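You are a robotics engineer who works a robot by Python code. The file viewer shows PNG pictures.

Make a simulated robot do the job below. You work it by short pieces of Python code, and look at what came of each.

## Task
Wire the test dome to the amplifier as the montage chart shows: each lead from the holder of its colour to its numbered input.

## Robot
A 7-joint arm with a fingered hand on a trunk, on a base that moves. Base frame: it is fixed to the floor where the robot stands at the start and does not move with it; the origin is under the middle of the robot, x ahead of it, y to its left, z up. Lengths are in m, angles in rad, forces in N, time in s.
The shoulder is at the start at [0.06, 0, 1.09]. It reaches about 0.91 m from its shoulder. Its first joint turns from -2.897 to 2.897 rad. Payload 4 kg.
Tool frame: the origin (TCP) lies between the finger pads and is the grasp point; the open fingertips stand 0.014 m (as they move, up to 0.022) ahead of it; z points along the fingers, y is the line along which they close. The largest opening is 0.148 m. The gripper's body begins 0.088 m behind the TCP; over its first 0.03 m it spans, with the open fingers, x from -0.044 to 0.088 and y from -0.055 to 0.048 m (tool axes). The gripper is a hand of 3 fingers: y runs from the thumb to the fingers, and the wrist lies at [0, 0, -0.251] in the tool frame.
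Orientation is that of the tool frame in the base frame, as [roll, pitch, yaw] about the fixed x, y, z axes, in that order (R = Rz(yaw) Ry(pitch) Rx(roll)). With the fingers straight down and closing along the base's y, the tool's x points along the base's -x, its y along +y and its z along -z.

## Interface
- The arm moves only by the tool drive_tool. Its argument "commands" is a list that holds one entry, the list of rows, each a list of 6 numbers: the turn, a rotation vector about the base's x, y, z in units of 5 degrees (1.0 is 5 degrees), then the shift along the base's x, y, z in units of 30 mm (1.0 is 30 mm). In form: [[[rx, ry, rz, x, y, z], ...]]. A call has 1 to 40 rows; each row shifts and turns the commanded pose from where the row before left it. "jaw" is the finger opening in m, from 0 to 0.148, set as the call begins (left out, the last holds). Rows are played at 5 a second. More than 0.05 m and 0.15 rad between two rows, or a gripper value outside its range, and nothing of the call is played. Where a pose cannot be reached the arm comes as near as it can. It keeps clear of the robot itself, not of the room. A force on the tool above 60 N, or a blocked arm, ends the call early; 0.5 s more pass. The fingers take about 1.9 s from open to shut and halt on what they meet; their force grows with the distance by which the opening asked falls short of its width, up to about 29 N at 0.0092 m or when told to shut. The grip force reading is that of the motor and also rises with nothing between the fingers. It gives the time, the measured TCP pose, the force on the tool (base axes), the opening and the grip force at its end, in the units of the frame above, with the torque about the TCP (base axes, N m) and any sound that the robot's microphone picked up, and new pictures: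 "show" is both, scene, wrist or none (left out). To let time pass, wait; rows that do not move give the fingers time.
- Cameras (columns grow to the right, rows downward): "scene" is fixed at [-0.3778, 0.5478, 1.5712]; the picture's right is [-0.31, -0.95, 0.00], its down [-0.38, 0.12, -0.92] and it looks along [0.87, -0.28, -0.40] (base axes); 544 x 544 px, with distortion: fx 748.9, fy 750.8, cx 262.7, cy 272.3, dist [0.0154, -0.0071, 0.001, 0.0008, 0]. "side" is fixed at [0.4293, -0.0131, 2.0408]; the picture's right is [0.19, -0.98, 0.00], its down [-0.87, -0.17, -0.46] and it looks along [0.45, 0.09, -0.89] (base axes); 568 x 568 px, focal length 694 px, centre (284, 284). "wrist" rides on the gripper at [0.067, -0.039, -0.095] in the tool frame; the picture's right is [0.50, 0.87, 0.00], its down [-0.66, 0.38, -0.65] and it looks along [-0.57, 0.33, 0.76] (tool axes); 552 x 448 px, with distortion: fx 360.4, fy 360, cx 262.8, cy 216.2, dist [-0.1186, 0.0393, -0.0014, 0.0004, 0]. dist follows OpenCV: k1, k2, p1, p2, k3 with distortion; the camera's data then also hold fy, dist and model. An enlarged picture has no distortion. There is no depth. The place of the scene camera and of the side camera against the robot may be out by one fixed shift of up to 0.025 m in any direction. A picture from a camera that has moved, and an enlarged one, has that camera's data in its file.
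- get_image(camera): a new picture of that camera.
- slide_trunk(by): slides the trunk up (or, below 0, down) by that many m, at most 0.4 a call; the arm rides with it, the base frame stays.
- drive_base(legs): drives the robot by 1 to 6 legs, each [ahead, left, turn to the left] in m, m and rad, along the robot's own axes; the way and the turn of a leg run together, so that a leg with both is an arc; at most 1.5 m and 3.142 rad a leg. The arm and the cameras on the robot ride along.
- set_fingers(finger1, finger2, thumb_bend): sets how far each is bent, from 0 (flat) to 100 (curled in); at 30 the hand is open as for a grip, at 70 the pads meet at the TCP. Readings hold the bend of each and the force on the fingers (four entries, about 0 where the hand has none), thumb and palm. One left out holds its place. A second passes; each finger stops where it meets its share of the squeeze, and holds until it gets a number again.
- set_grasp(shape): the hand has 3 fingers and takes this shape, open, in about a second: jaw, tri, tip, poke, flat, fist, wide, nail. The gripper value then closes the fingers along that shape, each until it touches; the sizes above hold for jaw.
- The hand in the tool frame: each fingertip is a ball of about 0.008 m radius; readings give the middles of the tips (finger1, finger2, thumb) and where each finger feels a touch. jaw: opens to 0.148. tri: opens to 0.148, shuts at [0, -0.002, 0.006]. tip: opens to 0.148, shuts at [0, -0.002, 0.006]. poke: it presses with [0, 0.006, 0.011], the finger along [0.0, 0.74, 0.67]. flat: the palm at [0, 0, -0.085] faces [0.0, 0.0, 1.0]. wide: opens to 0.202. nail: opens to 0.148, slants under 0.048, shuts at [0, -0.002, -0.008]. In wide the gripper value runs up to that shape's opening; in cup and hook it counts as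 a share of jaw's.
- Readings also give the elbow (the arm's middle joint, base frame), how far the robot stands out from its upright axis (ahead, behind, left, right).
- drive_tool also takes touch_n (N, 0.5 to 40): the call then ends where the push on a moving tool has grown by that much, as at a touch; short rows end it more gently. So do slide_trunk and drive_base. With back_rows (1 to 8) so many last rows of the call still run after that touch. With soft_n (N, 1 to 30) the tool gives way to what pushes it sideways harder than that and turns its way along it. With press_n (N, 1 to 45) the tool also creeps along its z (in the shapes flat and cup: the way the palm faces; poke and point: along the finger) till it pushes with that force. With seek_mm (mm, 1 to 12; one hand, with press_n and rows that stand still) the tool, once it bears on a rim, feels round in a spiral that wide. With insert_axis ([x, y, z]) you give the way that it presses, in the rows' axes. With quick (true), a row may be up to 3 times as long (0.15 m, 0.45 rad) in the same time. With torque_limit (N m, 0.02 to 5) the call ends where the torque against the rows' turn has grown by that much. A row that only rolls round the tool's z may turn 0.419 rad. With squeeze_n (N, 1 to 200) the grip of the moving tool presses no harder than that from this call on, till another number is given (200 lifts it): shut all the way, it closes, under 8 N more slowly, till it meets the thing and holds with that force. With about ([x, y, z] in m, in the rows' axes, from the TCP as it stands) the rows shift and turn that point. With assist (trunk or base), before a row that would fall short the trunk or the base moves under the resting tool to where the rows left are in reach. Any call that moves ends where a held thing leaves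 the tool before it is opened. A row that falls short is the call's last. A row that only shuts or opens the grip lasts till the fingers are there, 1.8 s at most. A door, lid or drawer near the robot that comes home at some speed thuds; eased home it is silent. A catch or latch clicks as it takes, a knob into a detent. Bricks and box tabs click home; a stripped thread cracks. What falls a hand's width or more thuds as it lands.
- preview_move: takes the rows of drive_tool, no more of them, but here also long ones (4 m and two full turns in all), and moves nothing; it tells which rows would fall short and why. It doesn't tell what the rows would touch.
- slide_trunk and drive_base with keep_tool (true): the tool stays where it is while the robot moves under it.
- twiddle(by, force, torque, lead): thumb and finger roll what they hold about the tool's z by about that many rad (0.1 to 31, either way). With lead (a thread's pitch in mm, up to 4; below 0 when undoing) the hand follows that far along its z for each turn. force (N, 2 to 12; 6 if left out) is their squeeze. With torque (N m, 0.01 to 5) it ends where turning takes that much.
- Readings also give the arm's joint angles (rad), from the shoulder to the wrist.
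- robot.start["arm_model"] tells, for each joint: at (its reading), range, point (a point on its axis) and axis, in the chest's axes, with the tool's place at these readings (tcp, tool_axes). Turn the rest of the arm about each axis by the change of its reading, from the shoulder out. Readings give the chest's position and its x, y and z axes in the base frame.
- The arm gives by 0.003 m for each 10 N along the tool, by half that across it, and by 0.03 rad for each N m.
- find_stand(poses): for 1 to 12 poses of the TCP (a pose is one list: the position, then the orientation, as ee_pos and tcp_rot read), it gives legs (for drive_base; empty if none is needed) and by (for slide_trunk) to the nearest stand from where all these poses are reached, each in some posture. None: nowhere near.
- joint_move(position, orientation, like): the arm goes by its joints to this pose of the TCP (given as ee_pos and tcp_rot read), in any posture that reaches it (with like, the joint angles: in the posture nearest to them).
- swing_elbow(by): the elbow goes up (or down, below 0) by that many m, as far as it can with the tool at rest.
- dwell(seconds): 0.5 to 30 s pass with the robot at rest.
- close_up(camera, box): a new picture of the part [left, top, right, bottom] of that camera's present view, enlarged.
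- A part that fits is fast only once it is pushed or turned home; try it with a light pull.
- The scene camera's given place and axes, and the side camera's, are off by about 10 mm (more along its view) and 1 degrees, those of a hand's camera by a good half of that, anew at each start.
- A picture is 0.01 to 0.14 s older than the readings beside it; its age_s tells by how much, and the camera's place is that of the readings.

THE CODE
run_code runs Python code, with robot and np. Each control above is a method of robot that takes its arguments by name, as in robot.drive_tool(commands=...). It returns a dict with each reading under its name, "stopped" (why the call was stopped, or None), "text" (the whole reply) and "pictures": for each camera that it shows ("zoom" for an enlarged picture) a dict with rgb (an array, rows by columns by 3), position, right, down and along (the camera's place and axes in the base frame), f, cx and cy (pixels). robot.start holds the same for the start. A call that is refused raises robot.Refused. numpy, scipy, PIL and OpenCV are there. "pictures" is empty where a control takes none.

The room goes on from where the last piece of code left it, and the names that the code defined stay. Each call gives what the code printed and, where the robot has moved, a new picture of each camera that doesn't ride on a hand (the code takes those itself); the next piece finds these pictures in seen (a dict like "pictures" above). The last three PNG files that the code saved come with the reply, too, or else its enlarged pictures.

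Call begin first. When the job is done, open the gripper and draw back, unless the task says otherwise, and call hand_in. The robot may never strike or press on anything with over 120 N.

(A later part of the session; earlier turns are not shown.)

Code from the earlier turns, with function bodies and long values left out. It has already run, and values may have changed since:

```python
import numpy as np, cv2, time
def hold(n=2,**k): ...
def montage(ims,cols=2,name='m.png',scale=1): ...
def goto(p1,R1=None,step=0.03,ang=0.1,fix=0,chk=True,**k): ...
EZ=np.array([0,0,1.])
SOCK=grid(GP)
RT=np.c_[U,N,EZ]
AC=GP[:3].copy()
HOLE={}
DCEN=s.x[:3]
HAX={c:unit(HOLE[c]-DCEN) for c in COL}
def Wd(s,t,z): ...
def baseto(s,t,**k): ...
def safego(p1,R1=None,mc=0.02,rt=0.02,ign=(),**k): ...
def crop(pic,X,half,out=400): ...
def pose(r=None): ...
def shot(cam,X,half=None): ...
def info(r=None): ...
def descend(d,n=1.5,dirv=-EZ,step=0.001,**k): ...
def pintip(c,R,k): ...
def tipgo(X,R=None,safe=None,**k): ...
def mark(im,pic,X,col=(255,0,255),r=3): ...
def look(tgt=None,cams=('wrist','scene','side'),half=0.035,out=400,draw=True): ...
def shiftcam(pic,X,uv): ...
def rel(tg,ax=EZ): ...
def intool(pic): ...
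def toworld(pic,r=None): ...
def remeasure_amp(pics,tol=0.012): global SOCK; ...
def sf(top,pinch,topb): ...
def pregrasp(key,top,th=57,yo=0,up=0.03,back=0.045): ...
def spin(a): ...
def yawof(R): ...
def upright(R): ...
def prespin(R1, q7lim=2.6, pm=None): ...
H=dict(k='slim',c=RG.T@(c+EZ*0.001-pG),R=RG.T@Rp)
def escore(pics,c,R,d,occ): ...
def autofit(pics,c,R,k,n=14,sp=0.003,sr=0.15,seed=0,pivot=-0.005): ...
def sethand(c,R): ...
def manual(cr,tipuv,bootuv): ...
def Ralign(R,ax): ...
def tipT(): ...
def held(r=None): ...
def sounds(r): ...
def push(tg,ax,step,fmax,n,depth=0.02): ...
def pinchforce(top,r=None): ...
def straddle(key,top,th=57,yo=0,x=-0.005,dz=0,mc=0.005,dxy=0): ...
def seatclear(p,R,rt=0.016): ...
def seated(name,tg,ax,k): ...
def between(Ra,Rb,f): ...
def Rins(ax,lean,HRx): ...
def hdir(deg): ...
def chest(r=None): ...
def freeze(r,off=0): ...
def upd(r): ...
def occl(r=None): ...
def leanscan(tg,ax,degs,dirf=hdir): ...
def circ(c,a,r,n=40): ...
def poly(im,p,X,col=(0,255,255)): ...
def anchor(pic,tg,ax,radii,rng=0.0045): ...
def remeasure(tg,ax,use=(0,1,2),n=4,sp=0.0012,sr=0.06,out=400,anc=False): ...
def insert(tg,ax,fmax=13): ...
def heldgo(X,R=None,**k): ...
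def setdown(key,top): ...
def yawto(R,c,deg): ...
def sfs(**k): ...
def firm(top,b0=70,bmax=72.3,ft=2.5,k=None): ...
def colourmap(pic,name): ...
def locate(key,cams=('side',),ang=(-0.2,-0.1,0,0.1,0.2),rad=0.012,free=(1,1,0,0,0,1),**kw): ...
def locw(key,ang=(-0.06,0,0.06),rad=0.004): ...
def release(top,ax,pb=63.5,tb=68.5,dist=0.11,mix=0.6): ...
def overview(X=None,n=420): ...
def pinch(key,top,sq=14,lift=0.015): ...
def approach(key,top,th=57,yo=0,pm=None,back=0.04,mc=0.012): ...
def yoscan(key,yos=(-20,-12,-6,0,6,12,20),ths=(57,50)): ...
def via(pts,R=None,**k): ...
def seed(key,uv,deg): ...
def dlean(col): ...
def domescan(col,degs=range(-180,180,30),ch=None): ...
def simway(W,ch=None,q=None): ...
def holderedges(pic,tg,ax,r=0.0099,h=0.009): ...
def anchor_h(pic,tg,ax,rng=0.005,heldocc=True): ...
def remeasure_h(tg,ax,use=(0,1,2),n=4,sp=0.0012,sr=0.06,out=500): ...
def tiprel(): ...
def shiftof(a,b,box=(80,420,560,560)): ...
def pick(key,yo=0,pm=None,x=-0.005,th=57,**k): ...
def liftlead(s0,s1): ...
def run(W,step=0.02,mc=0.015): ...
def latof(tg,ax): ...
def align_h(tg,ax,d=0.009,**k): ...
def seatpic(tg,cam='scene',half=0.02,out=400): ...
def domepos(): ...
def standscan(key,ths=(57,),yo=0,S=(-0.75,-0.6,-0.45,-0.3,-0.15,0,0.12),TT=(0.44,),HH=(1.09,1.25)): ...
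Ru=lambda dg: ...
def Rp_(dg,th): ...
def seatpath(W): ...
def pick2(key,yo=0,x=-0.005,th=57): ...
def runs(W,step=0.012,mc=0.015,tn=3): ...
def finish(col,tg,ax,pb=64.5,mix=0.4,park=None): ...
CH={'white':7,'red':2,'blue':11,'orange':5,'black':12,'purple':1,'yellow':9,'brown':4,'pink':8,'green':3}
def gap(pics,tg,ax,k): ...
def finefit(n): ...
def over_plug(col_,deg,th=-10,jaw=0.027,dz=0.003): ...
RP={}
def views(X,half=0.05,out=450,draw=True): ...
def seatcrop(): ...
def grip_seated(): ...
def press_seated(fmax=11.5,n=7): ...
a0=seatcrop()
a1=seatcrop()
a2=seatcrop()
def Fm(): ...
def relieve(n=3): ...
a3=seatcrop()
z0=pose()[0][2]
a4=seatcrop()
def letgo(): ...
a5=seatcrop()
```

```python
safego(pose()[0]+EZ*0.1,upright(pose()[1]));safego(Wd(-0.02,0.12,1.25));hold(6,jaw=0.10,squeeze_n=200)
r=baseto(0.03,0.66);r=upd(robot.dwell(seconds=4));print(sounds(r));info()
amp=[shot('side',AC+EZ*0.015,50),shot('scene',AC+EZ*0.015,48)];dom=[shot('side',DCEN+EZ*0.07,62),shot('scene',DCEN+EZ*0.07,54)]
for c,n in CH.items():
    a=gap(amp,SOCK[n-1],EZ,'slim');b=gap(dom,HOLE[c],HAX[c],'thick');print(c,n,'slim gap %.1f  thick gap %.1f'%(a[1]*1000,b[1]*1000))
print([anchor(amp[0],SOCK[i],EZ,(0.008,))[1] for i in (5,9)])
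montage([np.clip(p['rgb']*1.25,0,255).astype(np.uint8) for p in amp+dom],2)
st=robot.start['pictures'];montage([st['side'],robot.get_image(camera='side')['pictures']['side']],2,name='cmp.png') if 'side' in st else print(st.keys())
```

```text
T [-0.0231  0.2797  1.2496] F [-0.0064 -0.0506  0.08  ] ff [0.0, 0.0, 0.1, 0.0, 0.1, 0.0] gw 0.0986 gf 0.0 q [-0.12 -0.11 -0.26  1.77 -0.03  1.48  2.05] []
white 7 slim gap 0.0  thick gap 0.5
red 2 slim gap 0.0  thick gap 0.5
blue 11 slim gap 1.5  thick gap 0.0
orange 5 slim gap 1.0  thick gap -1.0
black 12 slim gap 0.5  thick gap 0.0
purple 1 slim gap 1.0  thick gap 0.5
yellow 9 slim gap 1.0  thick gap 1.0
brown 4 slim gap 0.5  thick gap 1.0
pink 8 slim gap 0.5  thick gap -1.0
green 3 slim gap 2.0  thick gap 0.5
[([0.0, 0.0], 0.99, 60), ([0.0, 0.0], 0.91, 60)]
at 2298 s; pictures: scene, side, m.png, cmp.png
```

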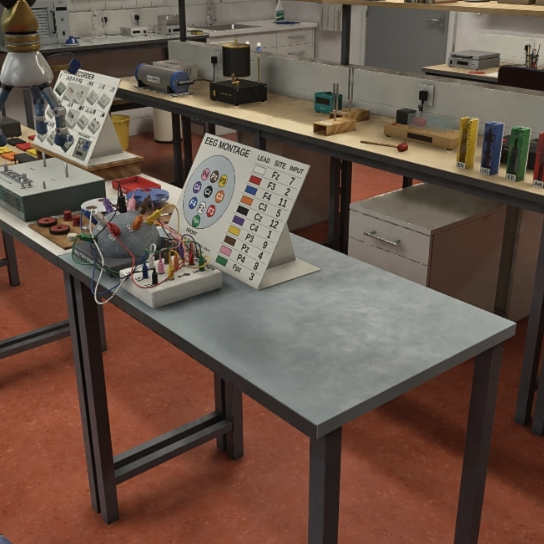

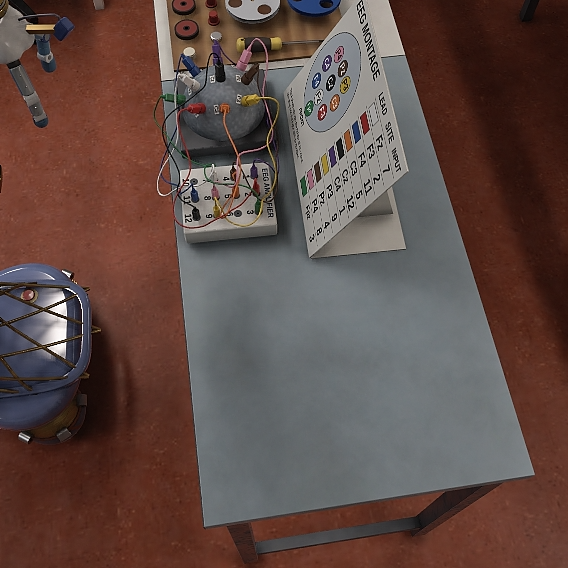

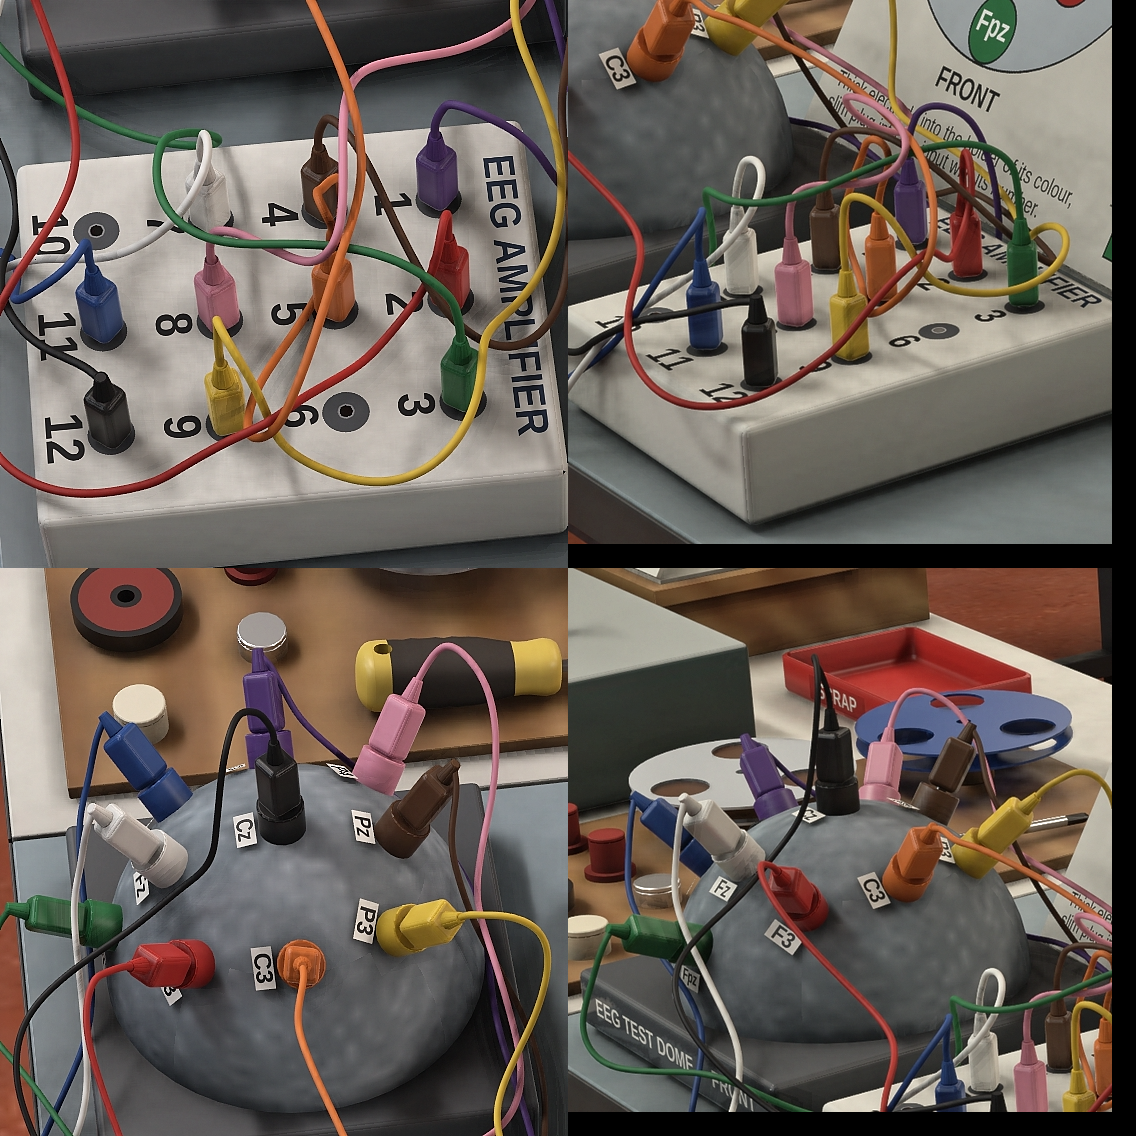

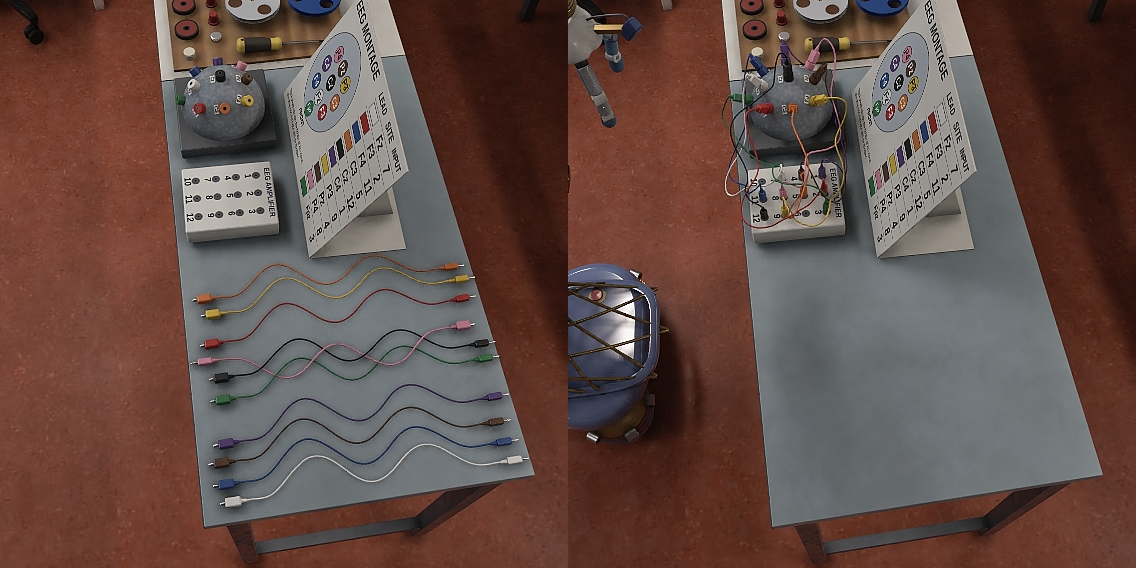

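```python
from PIL import Image
r = robot.dwell(seconds=1.0)
print(r["text"][:900])
for c in ("scene","side"):
    p = robot.get_image(camera=c)
    im = Image.fromarray(np.asarray(p["pictures"][c]["rgb"]).astype(np.uint8))
    im = im.resize((im.width*2, im.height*2), Image.LANCZOS)
    im.save(f"final_{c}.png")
```

```text
time_s: 2298.6
ee_pos: [1.0412, 0.4959, 1.2497]
tcp_rot: [-3.141, 0.005, -1.854]
wrist_force: [0.3, 0.1, 0.0]
mean force: [0.04, -0.14, 0.03]
moment: [0.0, 0.0, -0.01]
grip_width: 0.0986
grasp_force: 0.1
shape: jaw
bend: [43.0, 43.0, 44.0]
finger forces: [0.0, 0.0, 0.1, 0.0, 0.1, 0.1]
fingertips: [[0.0511, 0.0285, 0.0063], [-0.0502, 0.0287, 0.0065], [0.0003, -0.0581, 0.0064]]
joint angles: [-0.122, -0.11, -0.255, 1.768, -0.026, 1.484, 2.046]
elbow: [0.9789, 0.8148, 1.4924]
trunk travel left (down, up): [-0.59, 0.0]
robot x, y, heading: [0.9728, 0.8736, -1.251]
stands out: [0.49, 0.345, 0.328, 0.305]
chest position: [0.9705, 0.8736, 1.1546]
chest axes: [[0.3147, -0.9492, 0.0], [0.9492, 0.3147, -0.0001], [0.0001, 0.0, 1.0]]
at 2299 s; pictures: scene, side, final_scene.png, final_side.png
```

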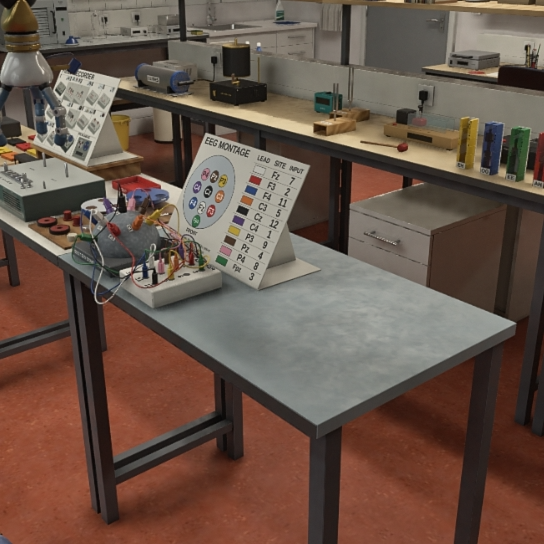

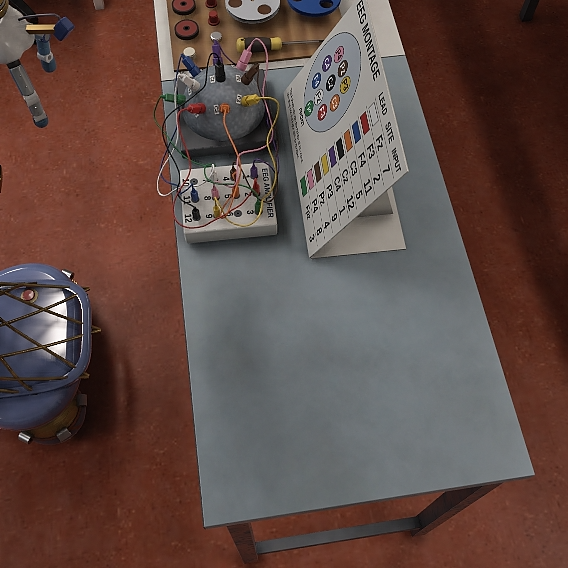

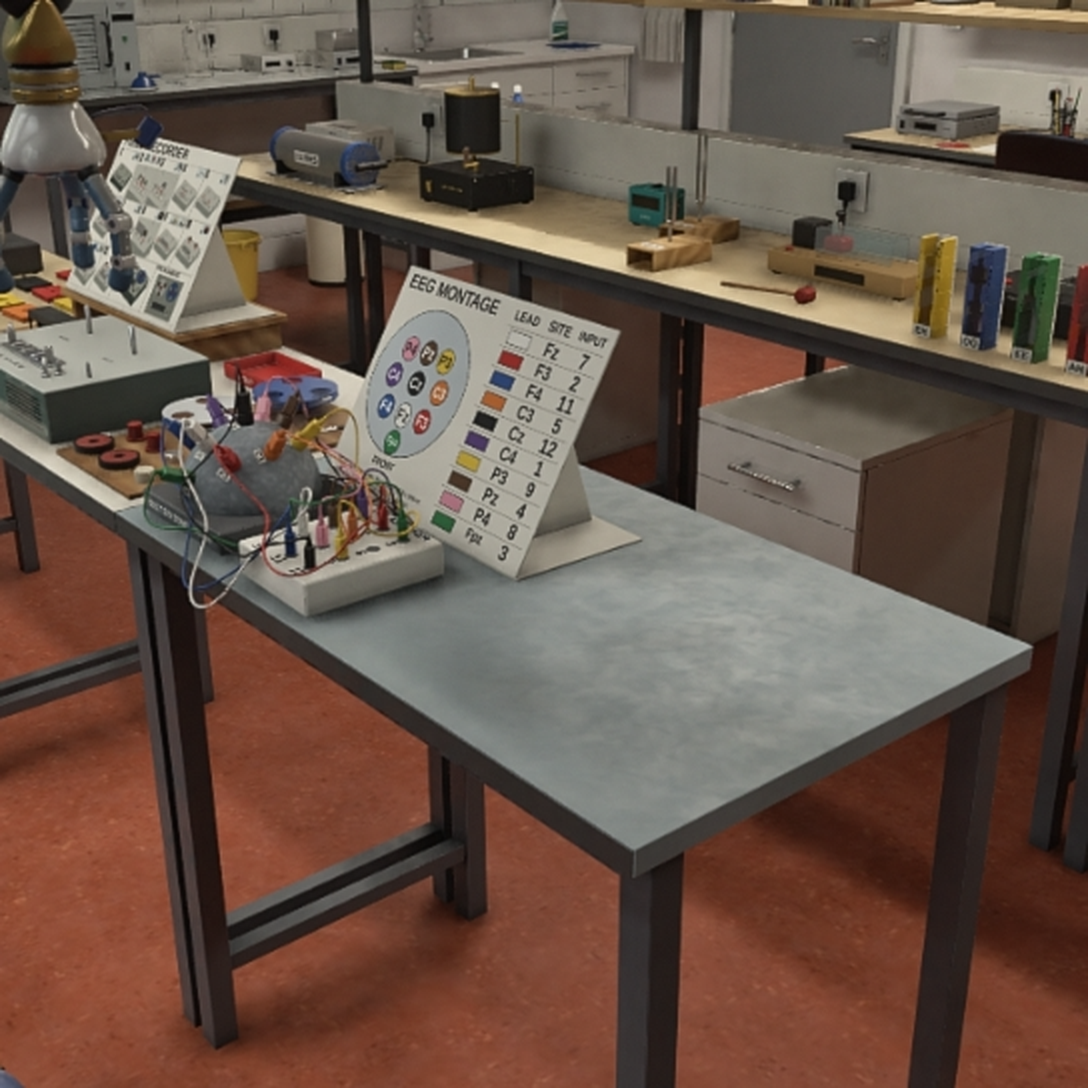

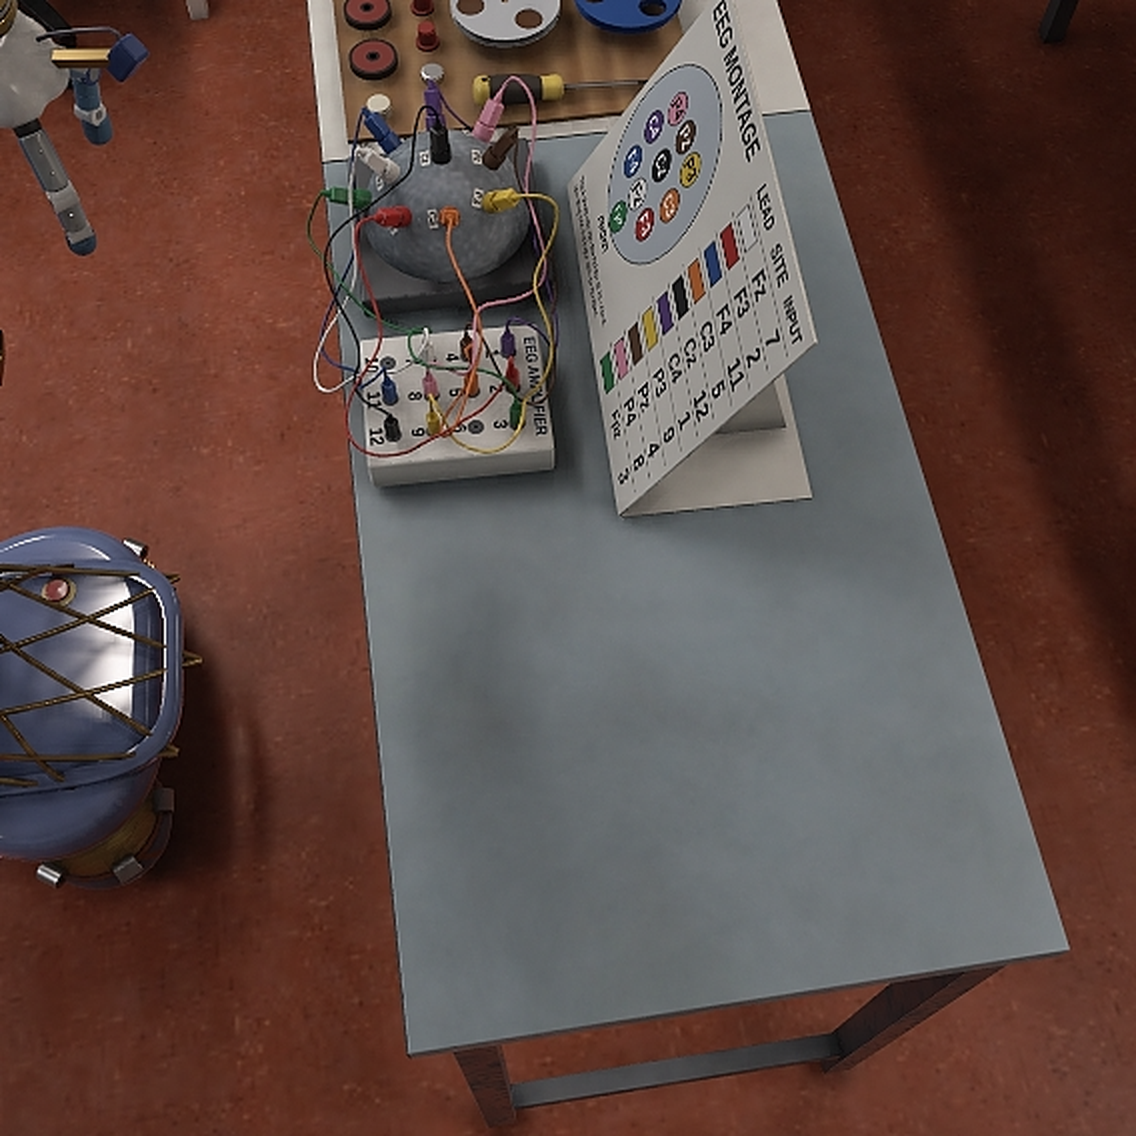

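Request:
hand_in()

```text
Handed in.
```

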